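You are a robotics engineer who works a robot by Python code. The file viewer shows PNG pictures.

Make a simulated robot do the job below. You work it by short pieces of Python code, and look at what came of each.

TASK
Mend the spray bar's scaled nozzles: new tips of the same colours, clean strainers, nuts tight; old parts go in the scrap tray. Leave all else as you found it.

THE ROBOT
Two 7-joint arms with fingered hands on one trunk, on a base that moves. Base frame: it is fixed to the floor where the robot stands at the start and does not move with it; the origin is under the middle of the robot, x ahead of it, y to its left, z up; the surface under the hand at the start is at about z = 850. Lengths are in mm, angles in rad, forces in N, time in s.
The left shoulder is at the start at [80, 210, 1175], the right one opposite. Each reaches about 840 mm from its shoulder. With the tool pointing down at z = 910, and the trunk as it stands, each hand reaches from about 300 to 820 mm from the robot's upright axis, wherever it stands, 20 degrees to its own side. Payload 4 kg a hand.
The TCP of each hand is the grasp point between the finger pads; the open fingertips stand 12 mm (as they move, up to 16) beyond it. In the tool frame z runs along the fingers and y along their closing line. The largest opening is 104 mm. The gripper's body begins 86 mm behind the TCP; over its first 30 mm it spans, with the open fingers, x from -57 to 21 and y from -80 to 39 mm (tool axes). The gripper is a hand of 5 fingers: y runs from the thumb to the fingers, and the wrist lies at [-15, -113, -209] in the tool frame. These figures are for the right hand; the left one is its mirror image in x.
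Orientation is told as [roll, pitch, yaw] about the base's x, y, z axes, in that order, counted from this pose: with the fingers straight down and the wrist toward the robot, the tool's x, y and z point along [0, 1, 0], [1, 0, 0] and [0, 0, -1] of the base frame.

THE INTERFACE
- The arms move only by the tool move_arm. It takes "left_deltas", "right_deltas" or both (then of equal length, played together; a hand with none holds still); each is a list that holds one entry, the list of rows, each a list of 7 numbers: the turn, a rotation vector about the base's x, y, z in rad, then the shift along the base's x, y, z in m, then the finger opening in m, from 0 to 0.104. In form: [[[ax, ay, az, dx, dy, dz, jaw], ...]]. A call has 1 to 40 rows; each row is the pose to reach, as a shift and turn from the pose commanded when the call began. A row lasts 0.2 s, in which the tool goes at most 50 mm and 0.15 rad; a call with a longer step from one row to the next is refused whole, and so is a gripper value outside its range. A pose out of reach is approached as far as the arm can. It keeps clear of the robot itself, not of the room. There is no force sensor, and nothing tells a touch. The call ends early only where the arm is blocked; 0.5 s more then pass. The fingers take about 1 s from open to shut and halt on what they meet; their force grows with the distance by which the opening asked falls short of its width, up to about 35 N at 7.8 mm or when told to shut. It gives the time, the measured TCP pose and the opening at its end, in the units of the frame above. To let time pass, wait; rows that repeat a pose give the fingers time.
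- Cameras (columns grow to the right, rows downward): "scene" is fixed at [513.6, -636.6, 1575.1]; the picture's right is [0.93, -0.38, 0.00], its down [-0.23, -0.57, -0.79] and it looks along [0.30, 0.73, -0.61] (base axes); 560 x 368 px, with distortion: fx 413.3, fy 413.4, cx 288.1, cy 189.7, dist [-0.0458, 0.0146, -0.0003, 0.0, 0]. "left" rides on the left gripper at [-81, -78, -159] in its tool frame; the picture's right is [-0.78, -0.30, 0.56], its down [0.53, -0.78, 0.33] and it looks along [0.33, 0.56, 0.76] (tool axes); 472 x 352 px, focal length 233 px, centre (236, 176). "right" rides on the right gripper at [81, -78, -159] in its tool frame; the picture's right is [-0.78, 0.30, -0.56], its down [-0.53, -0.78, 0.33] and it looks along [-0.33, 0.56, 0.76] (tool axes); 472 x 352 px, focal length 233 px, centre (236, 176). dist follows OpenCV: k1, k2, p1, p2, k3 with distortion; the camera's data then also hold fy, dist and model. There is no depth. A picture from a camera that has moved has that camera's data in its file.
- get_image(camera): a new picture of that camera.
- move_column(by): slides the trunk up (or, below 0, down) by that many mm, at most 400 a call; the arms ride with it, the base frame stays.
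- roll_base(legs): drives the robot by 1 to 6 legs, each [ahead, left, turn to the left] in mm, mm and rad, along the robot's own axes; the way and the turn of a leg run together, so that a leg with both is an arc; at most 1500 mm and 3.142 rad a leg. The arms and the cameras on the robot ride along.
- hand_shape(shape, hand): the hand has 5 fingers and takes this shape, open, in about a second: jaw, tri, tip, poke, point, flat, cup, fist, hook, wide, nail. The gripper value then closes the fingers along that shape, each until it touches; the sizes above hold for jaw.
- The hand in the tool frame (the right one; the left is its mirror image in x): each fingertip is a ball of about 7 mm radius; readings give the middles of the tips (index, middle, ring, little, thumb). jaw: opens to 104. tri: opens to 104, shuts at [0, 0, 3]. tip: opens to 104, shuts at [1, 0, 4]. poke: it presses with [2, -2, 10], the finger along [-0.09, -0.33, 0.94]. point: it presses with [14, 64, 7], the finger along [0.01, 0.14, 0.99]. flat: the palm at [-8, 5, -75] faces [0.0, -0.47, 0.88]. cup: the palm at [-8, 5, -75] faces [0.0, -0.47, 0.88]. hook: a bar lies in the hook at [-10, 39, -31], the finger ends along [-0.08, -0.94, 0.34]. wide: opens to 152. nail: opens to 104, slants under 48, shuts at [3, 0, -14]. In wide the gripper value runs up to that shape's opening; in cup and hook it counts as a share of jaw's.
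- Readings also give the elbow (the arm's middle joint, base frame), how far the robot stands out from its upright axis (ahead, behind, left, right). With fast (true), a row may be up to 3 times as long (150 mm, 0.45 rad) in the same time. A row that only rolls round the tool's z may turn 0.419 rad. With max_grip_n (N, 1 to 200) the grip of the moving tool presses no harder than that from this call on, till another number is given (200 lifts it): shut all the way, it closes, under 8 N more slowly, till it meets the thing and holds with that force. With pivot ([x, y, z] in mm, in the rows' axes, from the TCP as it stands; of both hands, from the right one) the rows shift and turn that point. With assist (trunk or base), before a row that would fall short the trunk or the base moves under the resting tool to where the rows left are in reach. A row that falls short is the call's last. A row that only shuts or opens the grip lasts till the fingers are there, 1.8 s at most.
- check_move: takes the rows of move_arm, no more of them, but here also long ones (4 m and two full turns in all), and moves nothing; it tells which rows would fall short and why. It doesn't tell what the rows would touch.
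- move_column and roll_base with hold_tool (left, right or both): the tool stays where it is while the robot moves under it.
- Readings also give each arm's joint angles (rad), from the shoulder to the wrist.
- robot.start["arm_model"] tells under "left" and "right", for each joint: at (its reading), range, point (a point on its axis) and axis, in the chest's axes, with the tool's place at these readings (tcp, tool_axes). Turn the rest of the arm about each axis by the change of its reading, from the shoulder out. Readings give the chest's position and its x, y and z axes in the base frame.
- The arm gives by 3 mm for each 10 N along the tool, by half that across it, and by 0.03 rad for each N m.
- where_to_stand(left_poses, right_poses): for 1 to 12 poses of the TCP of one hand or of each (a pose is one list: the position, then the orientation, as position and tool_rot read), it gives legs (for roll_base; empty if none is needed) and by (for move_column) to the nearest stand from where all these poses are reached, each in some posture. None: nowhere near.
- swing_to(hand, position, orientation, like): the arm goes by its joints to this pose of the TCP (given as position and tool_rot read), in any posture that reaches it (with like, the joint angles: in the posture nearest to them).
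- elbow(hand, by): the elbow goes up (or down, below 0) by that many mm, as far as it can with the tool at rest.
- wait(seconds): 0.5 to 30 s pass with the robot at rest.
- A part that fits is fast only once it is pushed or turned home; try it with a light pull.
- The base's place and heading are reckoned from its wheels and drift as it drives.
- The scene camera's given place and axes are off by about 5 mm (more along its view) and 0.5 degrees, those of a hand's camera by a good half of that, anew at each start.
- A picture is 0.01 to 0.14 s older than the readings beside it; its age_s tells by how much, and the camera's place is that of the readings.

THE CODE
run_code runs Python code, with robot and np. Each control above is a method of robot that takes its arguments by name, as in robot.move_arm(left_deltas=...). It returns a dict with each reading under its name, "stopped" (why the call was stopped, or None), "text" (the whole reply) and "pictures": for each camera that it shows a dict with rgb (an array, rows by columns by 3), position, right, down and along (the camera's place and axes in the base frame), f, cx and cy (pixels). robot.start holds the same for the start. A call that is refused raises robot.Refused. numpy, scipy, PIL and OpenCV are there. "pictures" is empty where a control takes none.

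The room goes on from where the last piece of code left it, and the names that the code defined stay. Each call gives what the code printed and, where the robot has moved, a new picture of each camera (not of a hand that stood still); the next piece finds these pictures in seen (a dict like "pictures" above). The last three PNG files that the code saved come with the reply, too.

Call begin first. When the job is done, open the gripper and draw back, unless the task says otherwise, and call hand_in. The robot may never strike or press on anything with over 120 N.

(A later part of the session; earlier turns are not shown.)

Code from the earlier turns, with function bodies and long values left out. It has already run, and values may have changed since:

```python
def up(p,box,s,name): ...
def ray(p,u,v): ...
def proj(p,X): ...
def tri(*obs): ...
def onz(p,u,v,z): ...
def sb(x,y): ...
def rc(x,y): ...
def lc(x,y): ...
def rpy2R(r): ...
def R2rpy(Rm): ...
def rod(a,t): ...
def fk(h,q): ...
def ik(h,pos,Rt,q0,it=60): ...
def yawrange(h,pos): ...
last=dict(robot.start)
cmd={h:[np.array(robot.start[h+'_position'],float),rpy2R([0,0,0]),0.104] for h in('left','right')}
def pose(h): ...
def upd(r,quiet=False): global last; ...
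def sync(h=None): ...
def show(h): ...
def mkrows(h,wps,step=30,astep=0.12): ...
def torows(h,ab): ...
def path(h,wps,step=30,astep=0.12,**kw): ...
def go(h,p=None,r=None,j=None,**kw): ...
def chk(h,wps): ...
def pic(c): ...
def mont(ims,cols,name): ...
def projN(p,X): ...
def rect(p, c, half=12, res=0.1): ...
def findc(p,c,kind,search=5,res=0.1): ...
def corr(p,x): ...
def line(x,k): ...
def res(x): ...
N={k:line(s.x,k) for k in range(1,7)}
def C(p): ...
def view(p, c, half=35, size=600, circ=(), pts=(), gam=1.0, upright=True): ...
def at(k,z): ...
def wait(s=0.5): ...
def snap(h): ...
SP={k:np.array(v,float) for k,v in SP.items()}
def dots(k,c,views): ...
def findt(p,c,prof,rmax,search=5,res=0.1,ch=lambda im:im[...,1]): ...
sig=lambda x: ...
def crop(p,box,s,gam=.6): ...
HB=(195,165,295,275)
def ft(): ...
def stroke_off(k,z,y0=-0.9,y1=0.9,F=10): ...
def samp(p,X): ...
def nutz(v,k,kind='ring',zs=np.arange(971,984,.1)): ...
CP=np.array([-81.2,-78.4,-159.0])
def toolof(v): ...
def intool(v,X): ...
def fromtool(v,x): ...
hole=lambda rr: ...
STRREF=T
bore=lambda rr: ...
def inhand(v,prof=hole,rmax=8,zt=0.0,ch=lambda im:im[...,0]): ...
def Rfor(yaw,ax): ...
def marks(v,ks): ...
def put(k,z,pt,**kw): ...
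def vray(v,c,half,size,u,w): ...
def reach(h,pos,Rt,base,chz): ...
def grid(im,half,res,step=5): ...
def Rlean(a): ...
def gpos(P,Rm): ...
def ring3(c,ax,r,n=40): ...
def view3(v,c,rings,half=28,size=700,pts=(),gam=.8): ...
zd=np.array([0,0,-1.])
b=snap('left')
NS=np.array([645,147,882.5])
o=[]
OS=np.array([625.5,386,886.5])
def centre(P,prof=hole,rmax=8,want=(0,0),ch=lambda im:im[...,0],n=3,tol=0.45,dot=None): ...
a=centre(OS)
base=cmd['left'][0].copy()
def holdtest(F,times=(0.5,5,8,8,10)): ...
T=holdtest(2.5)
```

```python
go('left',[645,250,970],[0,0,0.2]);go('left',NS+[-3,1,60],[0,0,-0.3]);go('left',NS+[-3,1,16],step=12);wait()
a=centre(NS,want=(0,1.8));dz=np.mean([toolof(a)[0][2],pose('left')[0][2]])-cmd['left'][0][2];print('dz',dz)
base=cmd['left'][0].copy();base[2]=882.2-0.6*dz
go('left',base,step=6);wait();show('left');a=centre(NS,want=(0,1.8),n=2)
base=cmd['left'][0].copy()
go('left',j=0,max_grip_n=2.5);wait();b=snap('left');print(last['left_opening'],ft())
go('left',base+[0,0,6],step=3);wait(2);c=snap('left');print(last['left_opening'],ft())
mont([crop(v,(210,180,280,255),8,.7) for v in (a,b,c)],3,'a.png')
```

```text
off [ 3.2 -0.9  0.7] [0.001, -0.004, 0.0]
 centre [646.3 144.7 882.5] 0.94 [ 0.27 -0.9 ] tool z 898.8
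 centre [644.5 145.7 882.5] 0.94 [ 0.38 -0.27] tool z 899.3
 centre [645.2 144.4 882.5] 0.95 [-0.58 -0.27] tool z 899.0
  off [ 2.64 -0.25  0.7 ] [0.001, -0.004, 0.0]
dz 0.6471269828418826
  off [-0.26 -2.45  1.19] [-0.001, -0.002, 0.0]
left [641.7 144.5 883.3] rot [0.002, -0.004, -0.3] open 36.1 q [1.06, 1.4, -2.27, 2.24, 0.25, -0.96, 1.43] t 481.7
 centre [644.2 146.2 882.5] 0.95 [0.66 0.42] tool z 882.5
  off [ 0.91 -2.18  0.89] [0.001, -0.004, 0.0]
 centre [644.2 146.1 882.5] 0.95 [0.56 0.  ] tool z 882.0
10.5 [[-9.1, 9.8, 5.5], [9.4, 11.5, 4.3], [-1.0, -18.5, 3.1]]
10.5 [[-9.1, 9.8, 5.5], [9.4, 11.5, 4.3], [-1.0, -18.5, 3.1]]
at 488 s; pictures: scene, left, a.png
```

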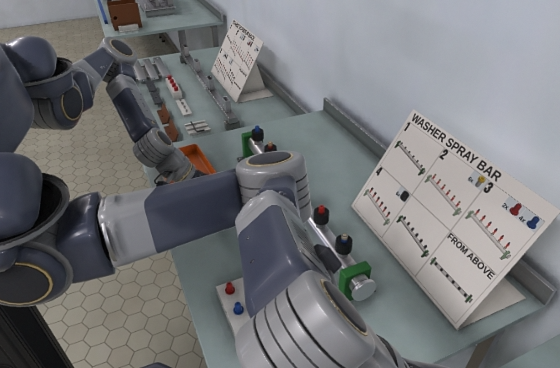

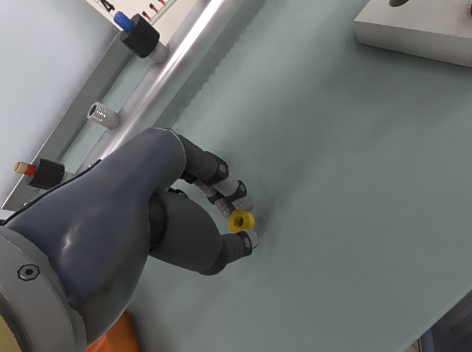

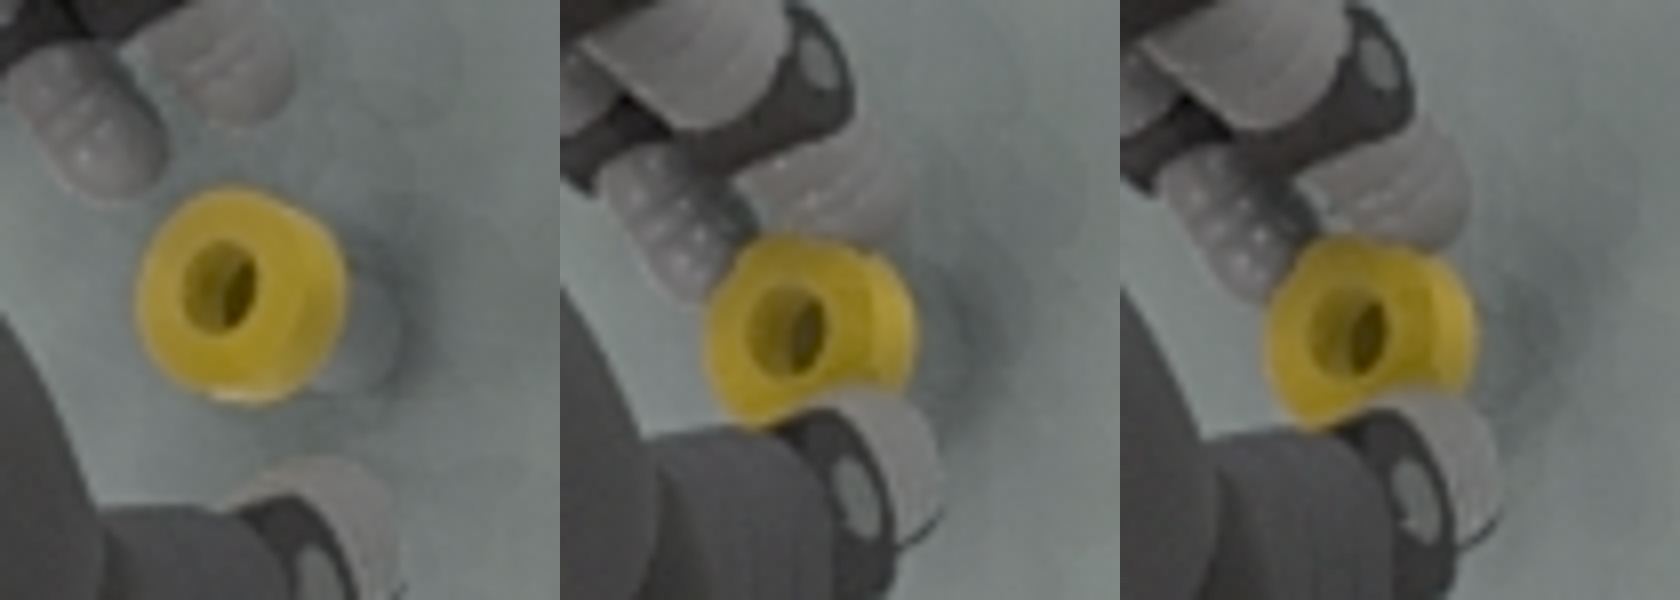

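```python
X,sc=inhand(c);tp=intool(c,X);X0,_=inhand(a);bt=intool(a,X0)+[0,0,31];print(tp,bt,sc)
Rw=Rfor(-0.3,(bt-tp)*[.9,.9,1])
bw=base+rpy2R([0,0,-0.3])@bt
go('left',bw+[0,0,4]-Rw@bt,Rw);go('left',bw+[0,0,0]-Rw@bt,Rw,step=2);wait();d=snap('left')
go('left',j=30);wait(1);e=snap('left')
go('left',cmd['left'][0]+[0,0,20],step=6);go('left',base+[0,0,18],[0,0,-0.3],j=34);wait()
a=centre(NS,want=(0,1.0))
mont([crop(v,(210,180,280,255),8,.7) for v in (d,e,a)],3,'a.png')
```

```text
[ 0.94 -2.38 -0.01] [ 0.48  2.57 31.  ] 0.8825878
  off [ 1.15 -2.58  0.65] [-0.001, -0.006, -0.0]
 centre [642.9 148.2 882.5] 0.95 [-2.09  0.81] tool z 900.2
 centre [641.8 146.6 882.5] 0.95 [-0.34 -0.01] tool z 899.8
at 497 s; pictures: scene, left, a.png
```

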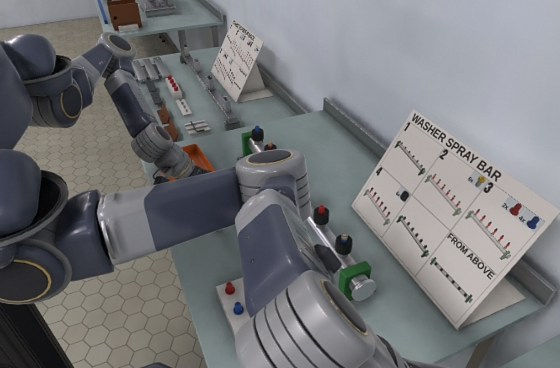

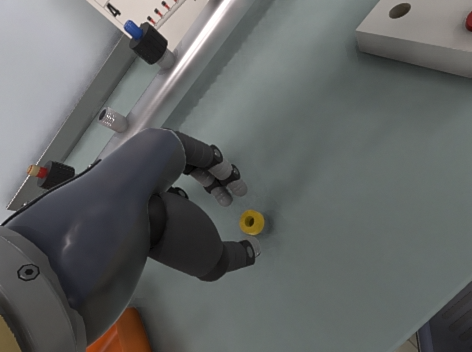

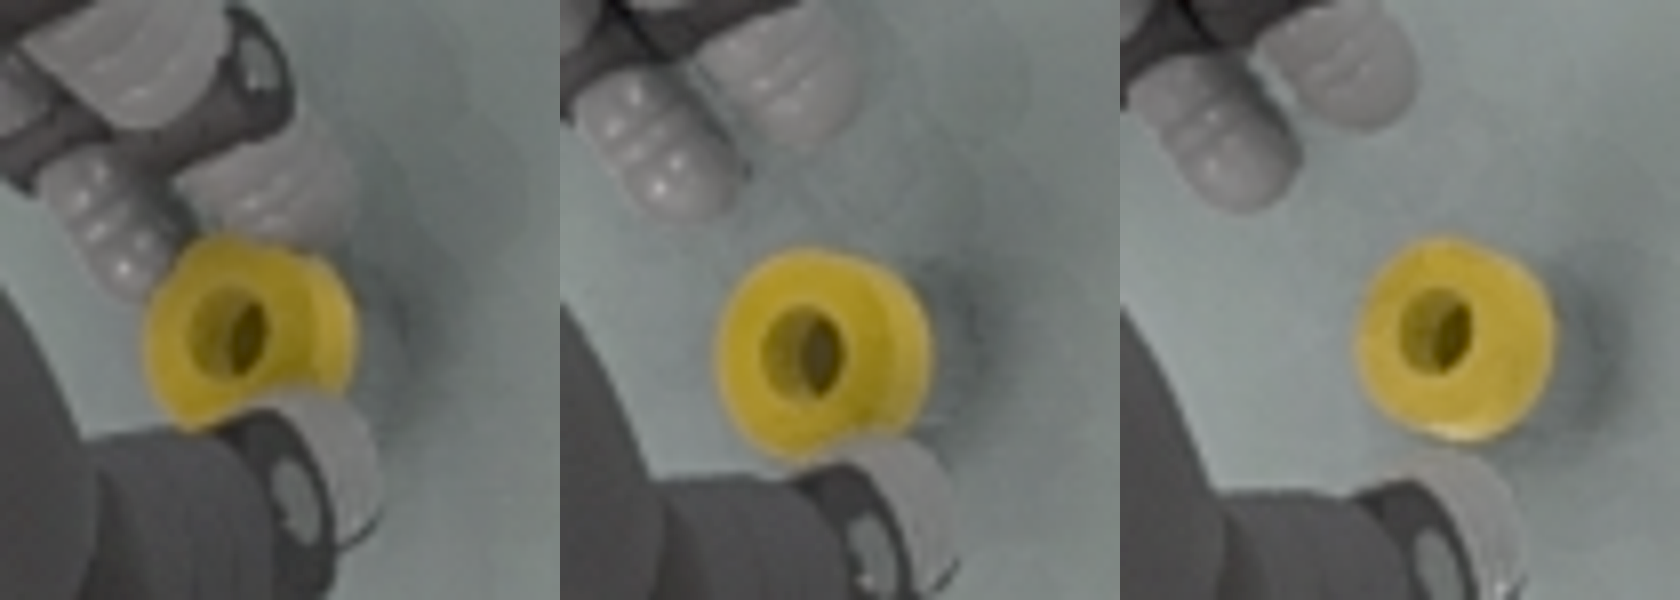

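```python
NS[:2]=[642.3,147.2]
base=cmd['left'][0].copy();base[2]=881.9
go('left',base,step=6);wait();show('left');a=centre(NS,want=(0,1.0),n=2,tol=.5)
base=cmd['left'][0].copy();T=[snap('left')]
for j in(29,25.5,22,18.5):
    go('left',j=j);wait();T.append(snap('left'));X,sc=inhand(T[-1]);print(j,last['left_opening'],ft(),intool(T[-1],X))
go('left',j=0,max_grip_n=2.5);wait();T.append(snap('left'));X,sc=inhand(T[-1]);print(last['left_opening'],ft(),intool(T[-1],X))
mont([crop(v,(210,180,280,255),8,.7) for v in T],3,'a.png')
```

```text
left [642.  147.3 881.6] rot [0.002, 0.0, -0.297] open 32.6 q [1.07, 1.38, -2.28, 2.23, 0.24, -0.95, 1.42] t 498.4
 centre [642.6 148.  882.5] 0.95 [-0.07  0.49] tool z 881.6
29 28.5 [[-8.9, 21.8, 3.5], [7.9, 21.5, 3.9], [0.1, -23.4, 2.9]] [0.89 1.19 0.  ]
25.5 25.8 [[-8.3, 20.3, 3.9], [7.5, 20.1, 4.1], [0.3, -21.1, 3.8]] [0.89 1.19 0.  ]
22 22.9 [[-9.0, 18.4, 4.0], [8.6, 18.1, 3.7], [0.6, -19.5, 2.9]] [0.92 1.29 0.  ]
18.5 19.4 [[-9.3, 16.2, 4.0], [9.8, 15.4, 3.7], [0.0, -16.7, 3.6]] [1.02 0.94 0.  ]
11.6 [[-8.3, 12.1, 4.8], [7.4, 13.8, 4.5], [-0.8, -15.8, 4.0]] [1.29 0.44 0.  ]
at 505 s; pictures: scene, left, a.png
```

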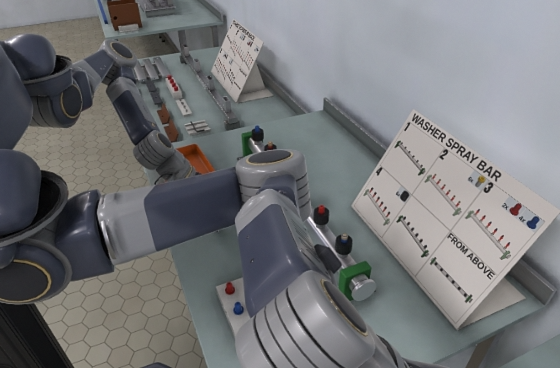

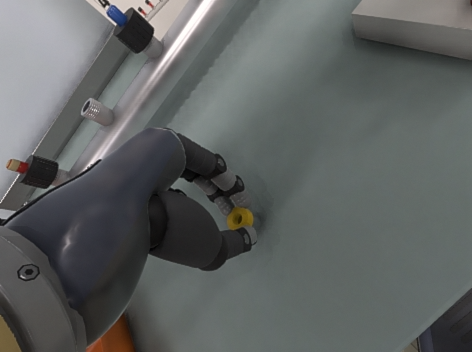

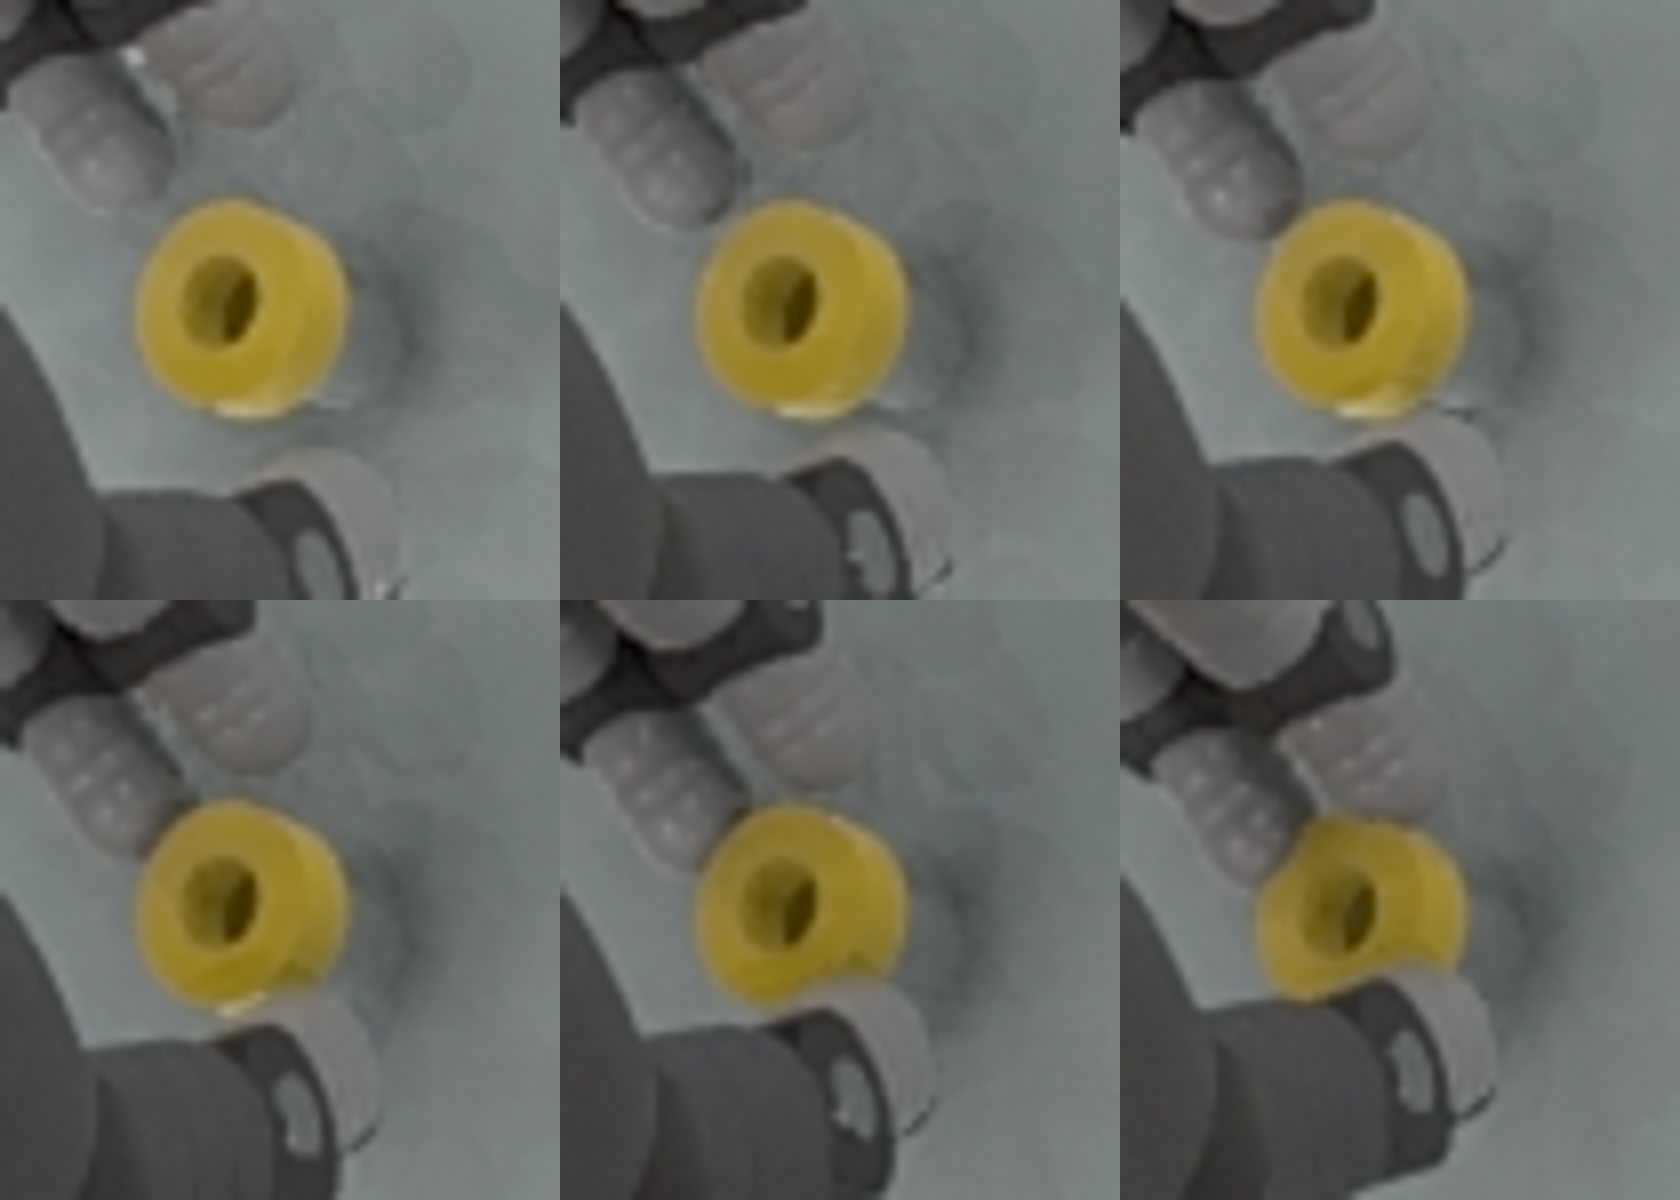

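```python
go('left',base+[0,0,5],step=3);wait();T=[snap('left')]
for i in range(2):
    wait(6);T.append(snap('left'))
for v in T:
    X,sc=inhand(v,zt=-0.7);print(intool(v,X),sc)
print(last['left_opening'],ft())
mont([crop(v,(210,180,280,255),8,.7) for v in T],3,'a.png')
```

```text
[ 0.88  0.15 -0.7 ] 0.86300915
[ 0.83 -0.36 -0.7 ] 0.78142637
[ 0.86 -0.27 -0.7 ] 0.78556955
9.5 [[-9.0, 11.3, 5.0], [9.0, 13.1, 4.1], [-0.8, -15.8, 4.0]]
at 518 s; pictures: scene, left, a.png
```

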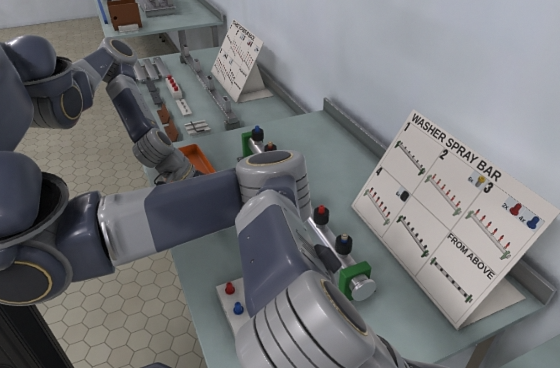

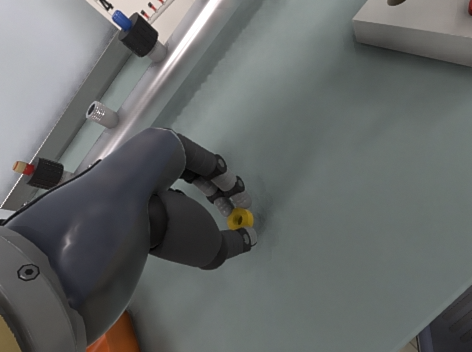

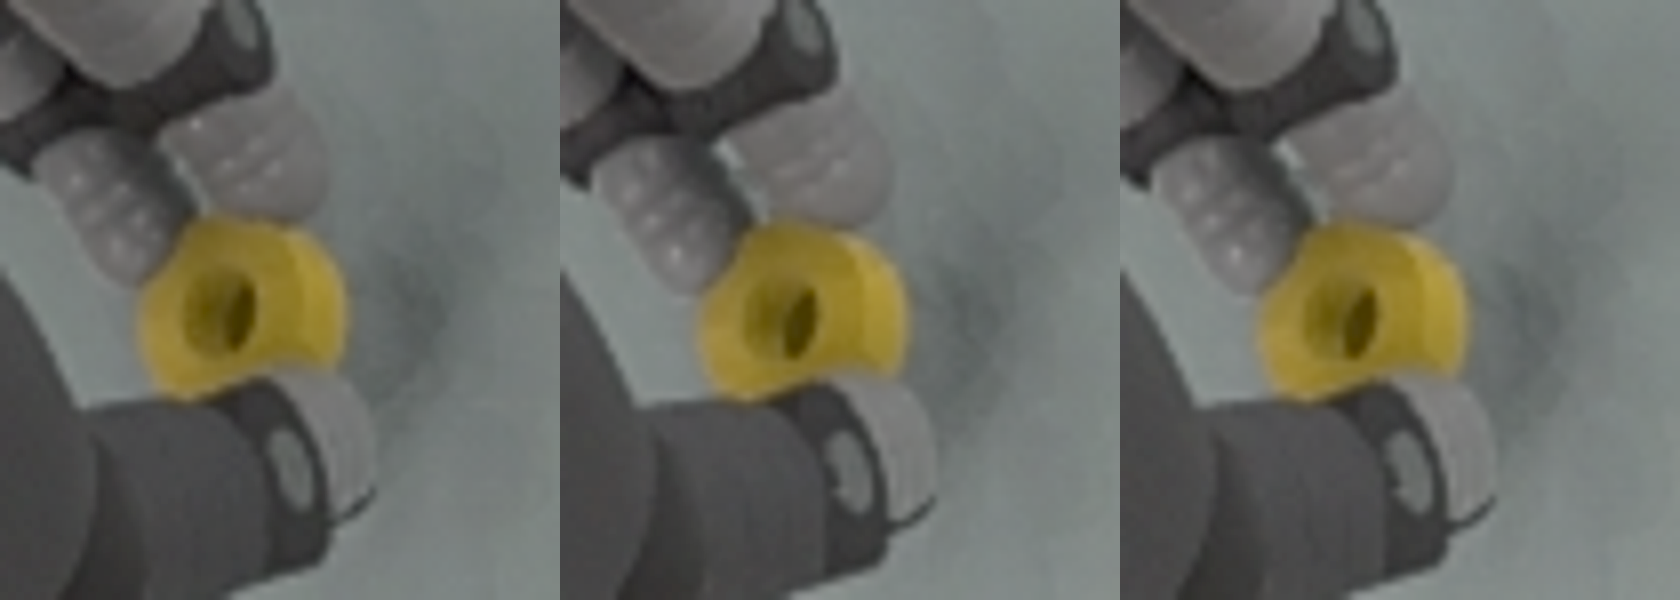

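```python
NUT=np.array([731.8,151.4,875.5])
Rt=rpy2R([0,0,-0.3]);bot=np.array([0.5,1,30.3]);d=Rt@(bot-CP);d/=-d[2]
P=NUT-d*15-Rt@bot+np.r_[-d[:2]*6,0]
path('left',[(base+[0,0,45],None),(P+[-2,1,8],None),(P+[-2,1,0],None)],step=20);wait();a=snap('left')
X,sc=inhand(a,zt=-0.7);top=intool(a,X);print(top,last['left_opening'],ft())
def strview(v,top,bot,extra=(),size=800,half=18):
    T_,B_=fromtool(v,top),fromtool(v,bot);ax=(B_-T_)/np.linalg.norm(B_-T_)
    return view3(v,T_+18*ax,[(T_,ax,4.4),(T_,ax,10.5),(T_+8*ax,ax,10.5),(B_-4*ax,ax,6.7),(B_,ax,4.7)]+list(extra),half,size)
mont([strview(a,top,top+[0,0,31]),strview(STRREF[-1],np.array([-0.28,-1.58,-1]),np.array([-0.28,-1.58,30]))],2,'a.png')
```

```text
off [ 1.6  -1.86  0.5 ] [-0.001, -0.005, 0.002]
[ 1.05 -0.33 -0.7 ] 9.4 [[-9.0, 11.3, 5.0], [9.0, 13.1, 4.1], [-0.8, -15.8, 4.0]]
at 520 s; pictures: scene, left, a.png
```

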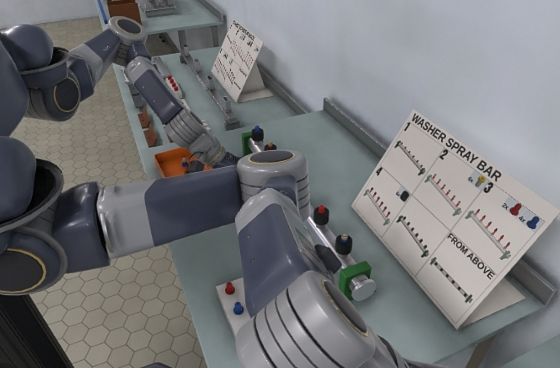

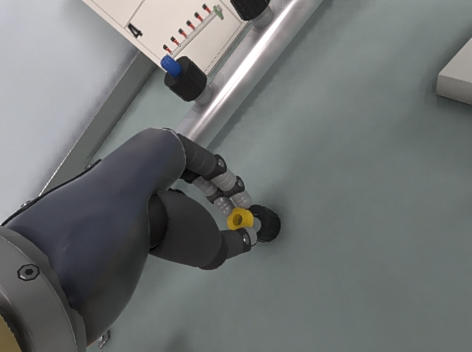

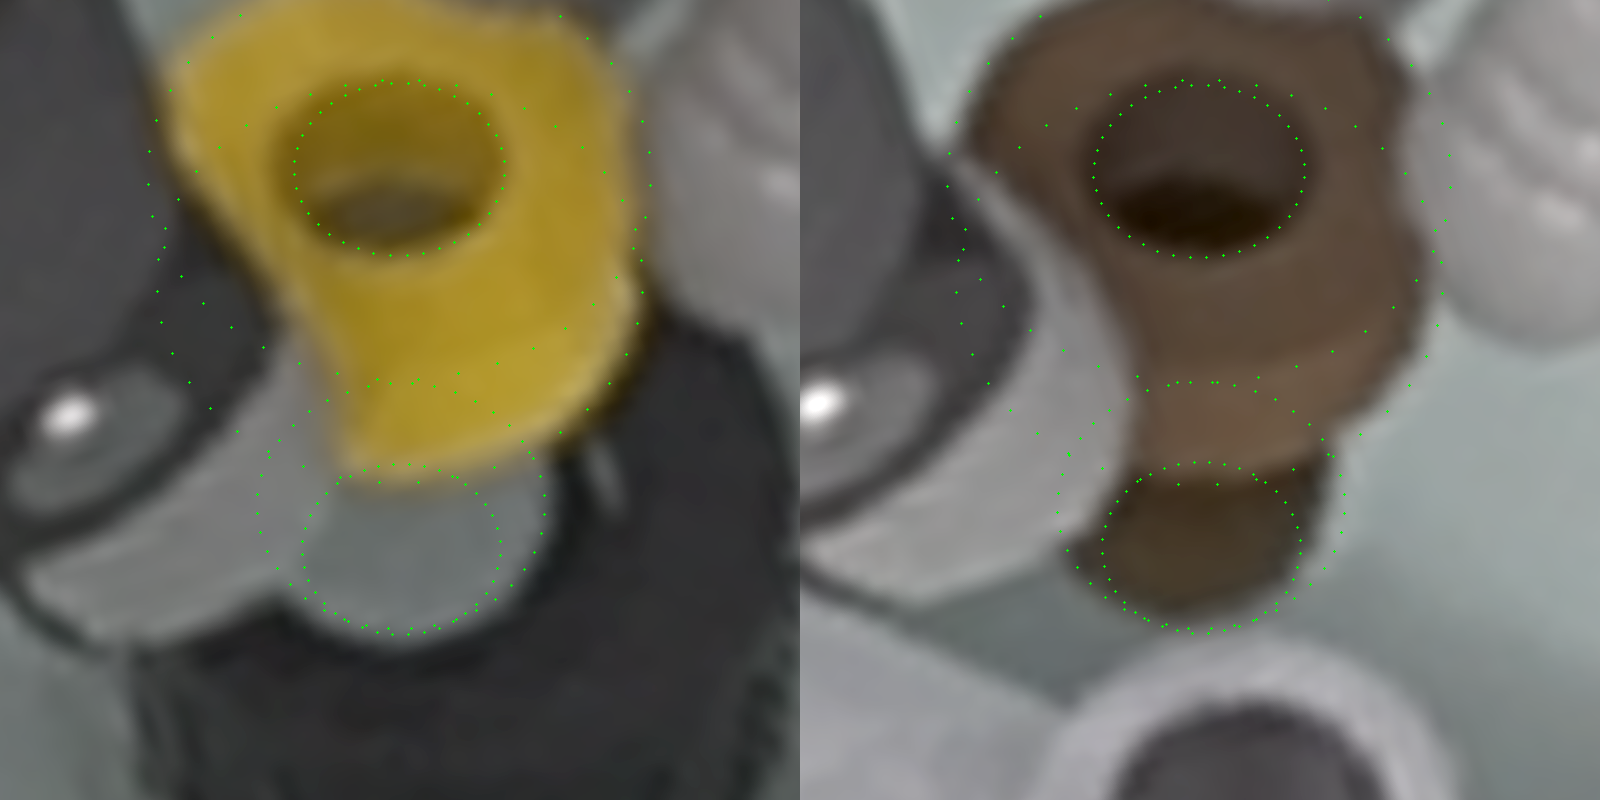

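```python
top=np.array([1.15,-0.45,-0.7]);bot=np.array([1.05,-0.33,30.3])
Rw=rpy2R([0,0,-0.3]);off=np.array([-1.2,1.2,0])
def servo(k,pt,z,target,n=3):
    for i in range(n):
        put(k,z,pt,step=20);wait();a=snap('left')
        B,sc=target(a);e=B-fromtool(a,pt);print(' target',B,round(float(sc),2),'err',e,'off',off,'open',last['left_opening'])
        if sc<.7:break
        off[:2]+=e[:2]*0.8
        if np.hypot(*e[:2])<0.5:break
    return a,B
def tbore(k):
    def f(a):
        uv,sc,B=findt(C(a),at(k,959.3),bore,10,ch=lambda im:im[...,0]);return B,sc
    return f
go('left',[740,165,1022],step=25);put(3,992,bot,step=25)
a,B=servo(3,bot,988,tbore(3))
put(3,962,bot,step=6);wait();b=snap('left');show('left');print(marks(a,[2,4,5]),marks(b,[2,4,5]),fromtool(b,bot))
mont([strview(a,top,bot,[(B,zd,7.2)],half=24),strview(b,top,bot,half=24)],2,'a.png')
```

```text
target [846.48 187.68 959.3 ] 0.97 err [  0.16  -1.64 -27.39] off [-1.2  1.2  0. ] open 11.1
 target [847.18 187.38 959.3 ] 0.96 err [  0.43  -0.61 -28.14] off [-1.07 -0.11  0.  ] open 11.1
 target [846.88 187.48 959.3 ] 0.96 err [ -0.31   0.15 -28.74] off [-0.73 -0.59  0.  ] open 11.1
  off [ 0.69 -1.9  -1.5 ] [-0.0, -0.004, 0.001]
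left [847.7 185.2 990.9] rot [0.001, -0.004, -0.299] open 11.1 q [0.87, 1.65, -1.84, 1.64, 1.23, -0.73, 0.67] t 529.2
[(2, 0.76, [-0.7, -0.4]), (4, 0.99, [-0.7, -1.2]), (5, 0.97, [-0.5, -1.2])] [(2, 0.75, [0.6, 1.1]), (4, 0.99, [0.8, 0.3]), (5, 0.97, [0.8, 0.3])] [848.93 188.48 961.53]
at 529 s; pictures: scene, left, a.png
```

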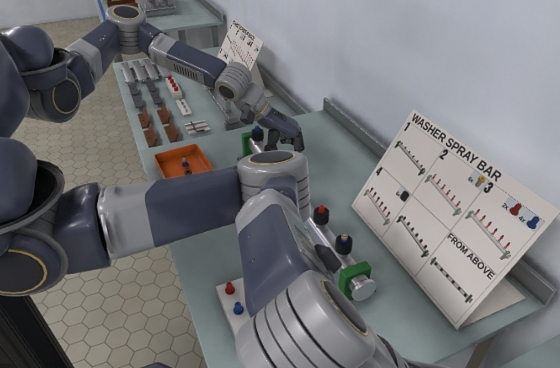

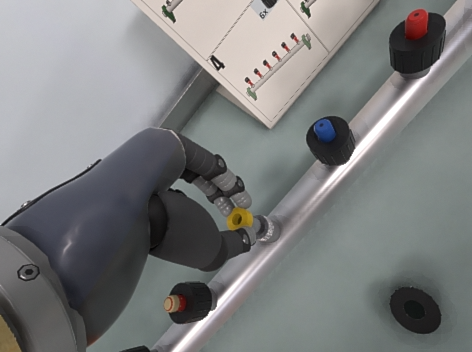

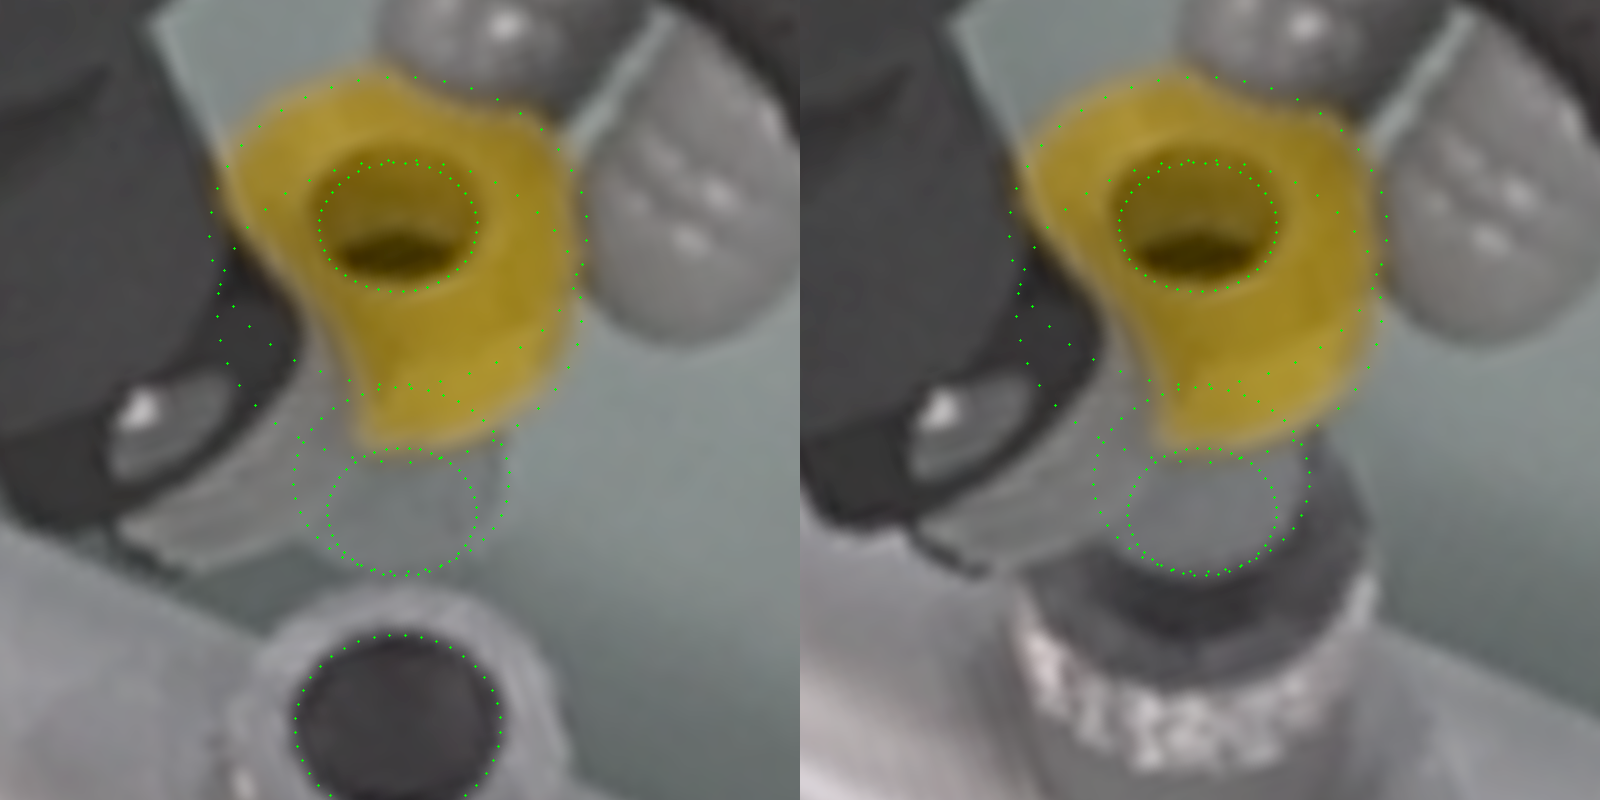

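```python
off[:2]+=[-0.45,0.4]
def feed(k,zs,pt,top,tol=1.3,fn=None):
    T=[]
    for zz in zs:
        put(k,zz,pt,step=2.5);wait();v=snap('left');T.append(v)
        X,sc=(fn or (lambda v:inhand(v,zt=top[2])))(v);d=intool(v,X)-top
        print(zz,'shift',d,round(float(sc),2),'z',round(fromtool(v,pt)[2],1),last['left_opening'])
        if np.hypot(*d[:2])>tol:break
    return T
T=feed(3,(958,954,947,940,937.3),bot,top)
mont([crop(v,(210,180,285,255),7,.7) for v in T],3,'a.png')
```

```text
958 shift [ 0.18  0.35 -0.  ] 0.84 z 957.8 10.6
954 shift [0.18 0.35 0.  ] 0.85 z 953.7 10.7
947 shift [0.18 0.35 0.  ] 0.84 z 946.7 10.7
940 shift [0.21 0.45 0.  ] 0.86 z 940.5 10.7
937.3 shift [0.25 0.23 0.  ] 0.85 z 937.7 10.9
at 536 s; pictures: scene, left, a.png
```

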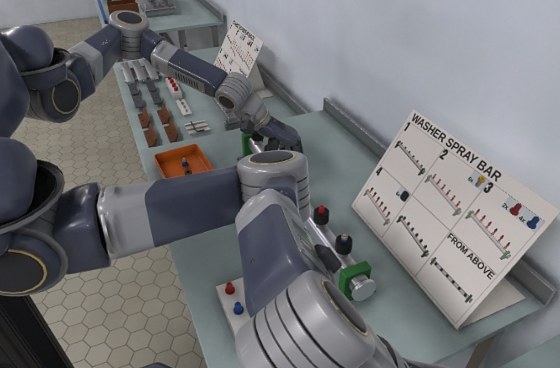

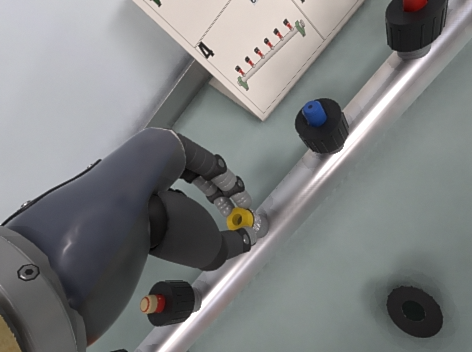

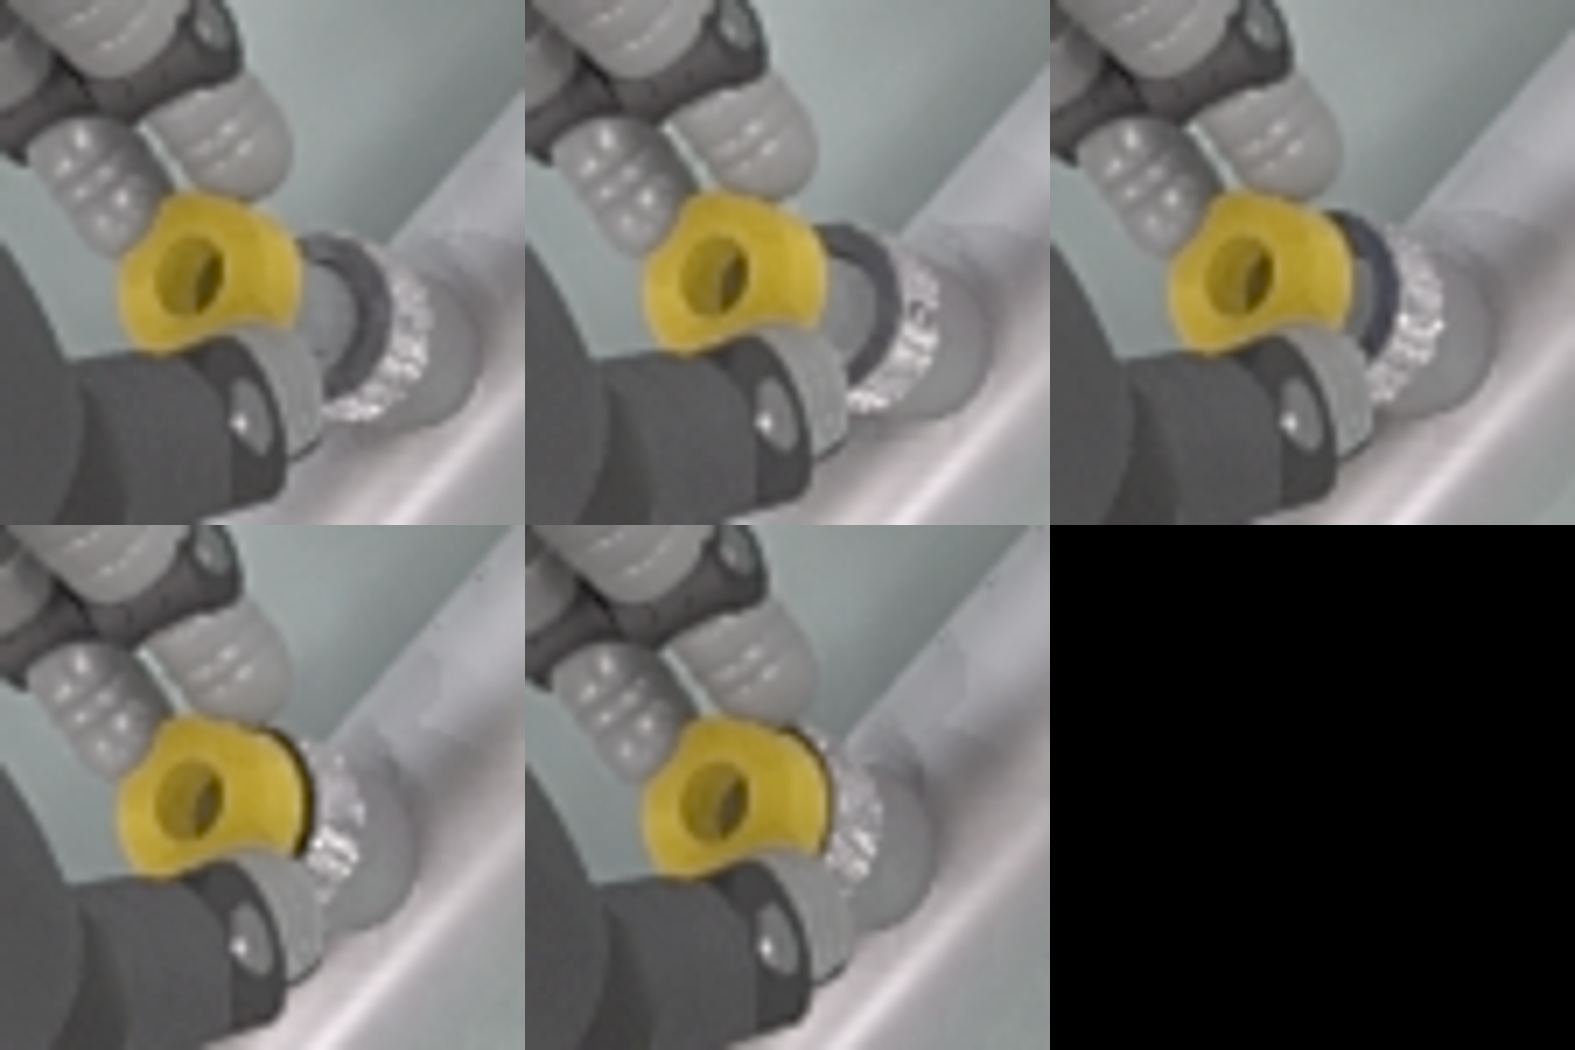

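```python
put(3,936.3,bot);go('left',j=34);wait();a=snap('left')
go('left',cmd['left'][0]+[0,0,55],step=12)
def sideview(k,dx=-118,dy=-38,z=900):
    go('left',[N[k][0]+dx,N[k][1]+dy,1025],[0,0,0]);go('left',[N[k][0]+dx,N[k][1]+dy,z],step=25);wait();v=snap('left')
    go('left',[N[k][0]+dx,N[k][1]+dy,985]);return v
s3=sideview(3,z=905)
go('left',SP['b1']+[-1,0,70],[0,0,-0.5],j=32);go('left',SP['b1']+[-1,0,16],step=12);wait();show('left')
b=centre(SP['b1'],dot='dot',want=(0,1.5))
mont([crop(a,HB,5.5),view(s3,at(3,965),35,605,[(at(3,967.3),10.5),(at(3,959.3),11)],[],.7),crop(b,HB,5.5)],3,'a.png')
```

```text
off [ 1.82 -0.88 -1.5 ] [-0.0, -0.001, -0.0]
  off [1.47 0.16 2.12] [-0.004, -0.001, 0.003]
  off [ 2.07 -2.34  0.22] [-0.004, -0.001, 0.003]
left [ 619.1 -127.9  918.1] rot [-0.003, -0.003, -0.497] open 32.7 q [-0.09, 1.39, -1.93, 1.84, 0.61, -1.3, 1.7] t 548.9
 centre [ 619.53 -127.56  901.68] 0.94 [-0.21  1.87] tool z 918.1
  off [ 1.74 -2.74  1.72] [-0.004, -0.001, 0.003]
 centre [ 618.53 -126.96  901.68] 0.94 [-0.35  0.88] tool z 917.8
 centre [ 618.13 -125.56  901.68] 0.92 [ 0.65 -0.43] tool z 918.1
at 552 s; pictures: scene, left, a.png
```

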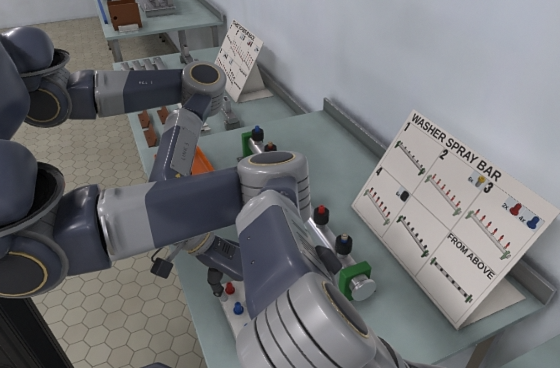

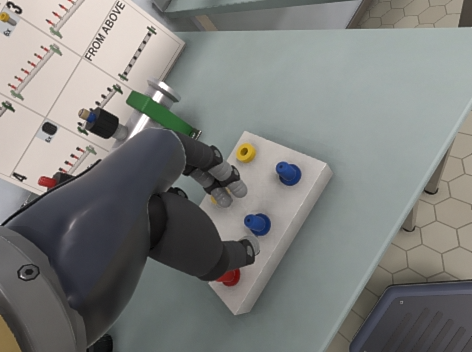

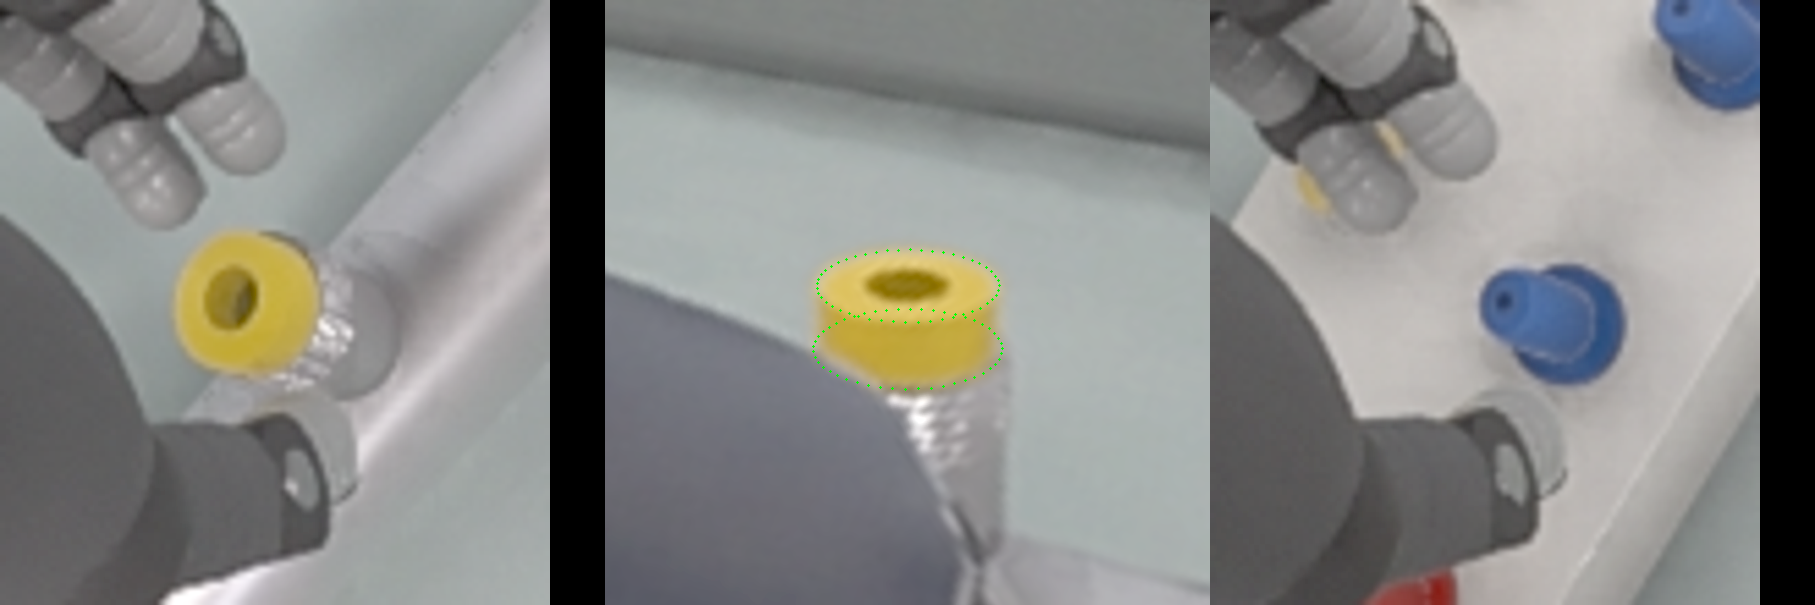

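```python
def picktip(key):
    P=SP[key];base=cmd['left'][0].copy();base[2]=P[2]-6.3
    go('left',base,step=6,j=26);wait();a=centre(P,dot='dot',want=(0,1.5),n=2,tol=.6);base=cmd['left'][0].copy()
    T=[snap('left')];uv,sc,X=findc(C(T[0]),P,'dot');t0=intool(T[0],X);print('before',t0)
    for j in(21,17.5,14,10.5): go('left',j=j)
    go('left',j=0,max_grip_n=2.5);wait();T.append(snap('left'))
    go('left',base+[0,0,4],step=2);wait();T.append(snap('left'))
    go('left',base+[0,0,20],step=4);wait(3);T.append(snap('left'))
    for v in T[1:]:
        uv,sc,X=findc(C(v),fromtool(v,t0),'dot');print(intool(v,X),sc)
    print(last['left_opening'],ft())
    return T,intool(v,X)
T,ttop=picktip('b1')
mont([crop(v,(210,180,285,255),8,.7) for v in T],2,'a.png')
```

```text
centre [ 619.53 -125.26  901.68] 0.93 [0.84 0.44] tool z 896.3
 centre [ 620.03 -126.16  901.68] 0.95 [ 1.29 -0.3 ] tool z 895.5
before [-1.02  0.66 -7.02]
[-1.19  2.01 -7.02] 0.9750758
[-1.33  1.97 -7.02] 0.9791009
[-0.87  2.18 -7.02] 0.9568268
7.7 [[-8.0, 11.0, 4.6], [7.8, 9.9, 5.0], [0.4, -10.6, 3.3]]
at 567 s; pictures: scene, left, a.png
```

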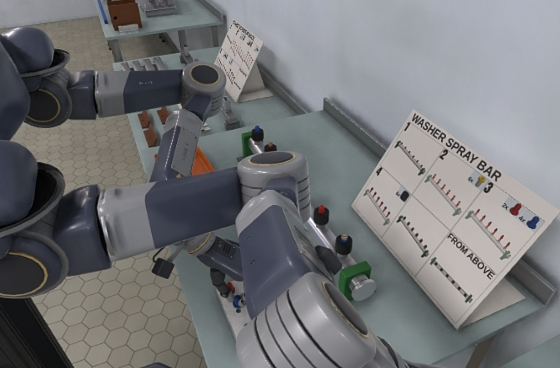

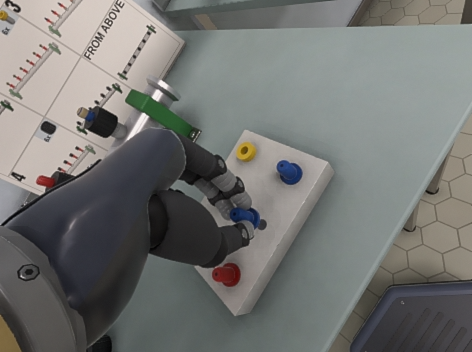

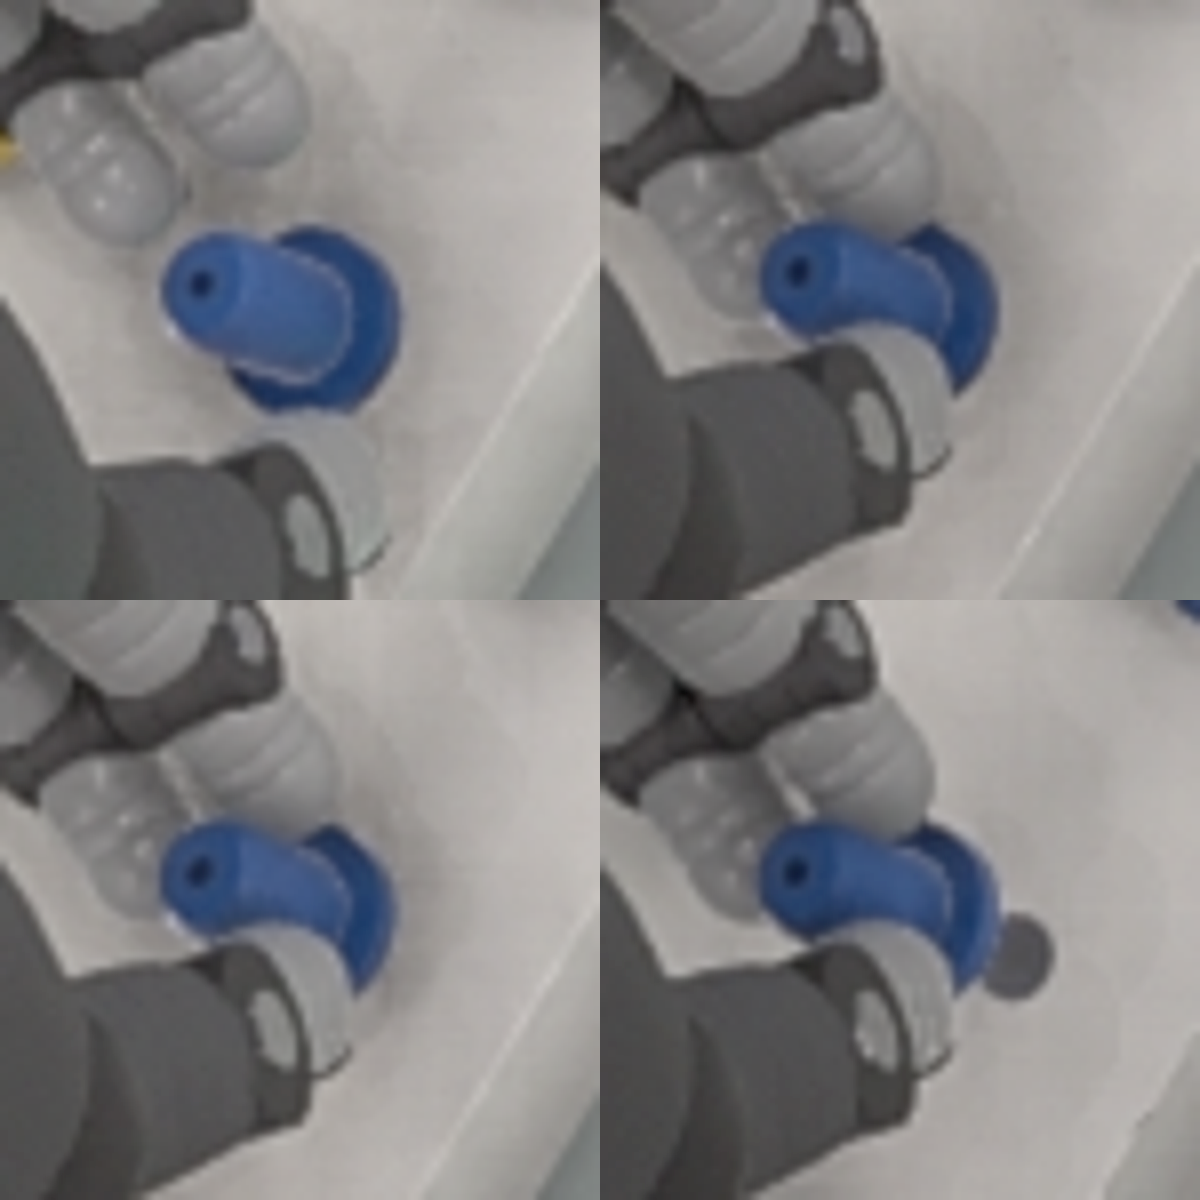

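```python
def tipview(v,top,bot,extra=(),size=800,half=18):
    T_,B_=fromtool(v,top),fromtool(v,bot);ax=(B_-T_)/np.linalg.norm(B_-T_)
    return view3(v,T_+12*ax,[(T_,ax,1.5),(T_+2*ax,ax,6.5),(B_-4*ax,ax,10.3),(B_,ax,10.3),(B_-4*ax,ax,6.5)]+list(extra),half,size)
t0=np.array([-1.02,0.66,-7.02])
mont([tipview(T[0],t0,t0+[0,0,22]),tipview(T[-1],ttop,np.array([-1.0,0.9,15]))],2,'a.png')
```

```text
at 567 s; pictures: a.png
```

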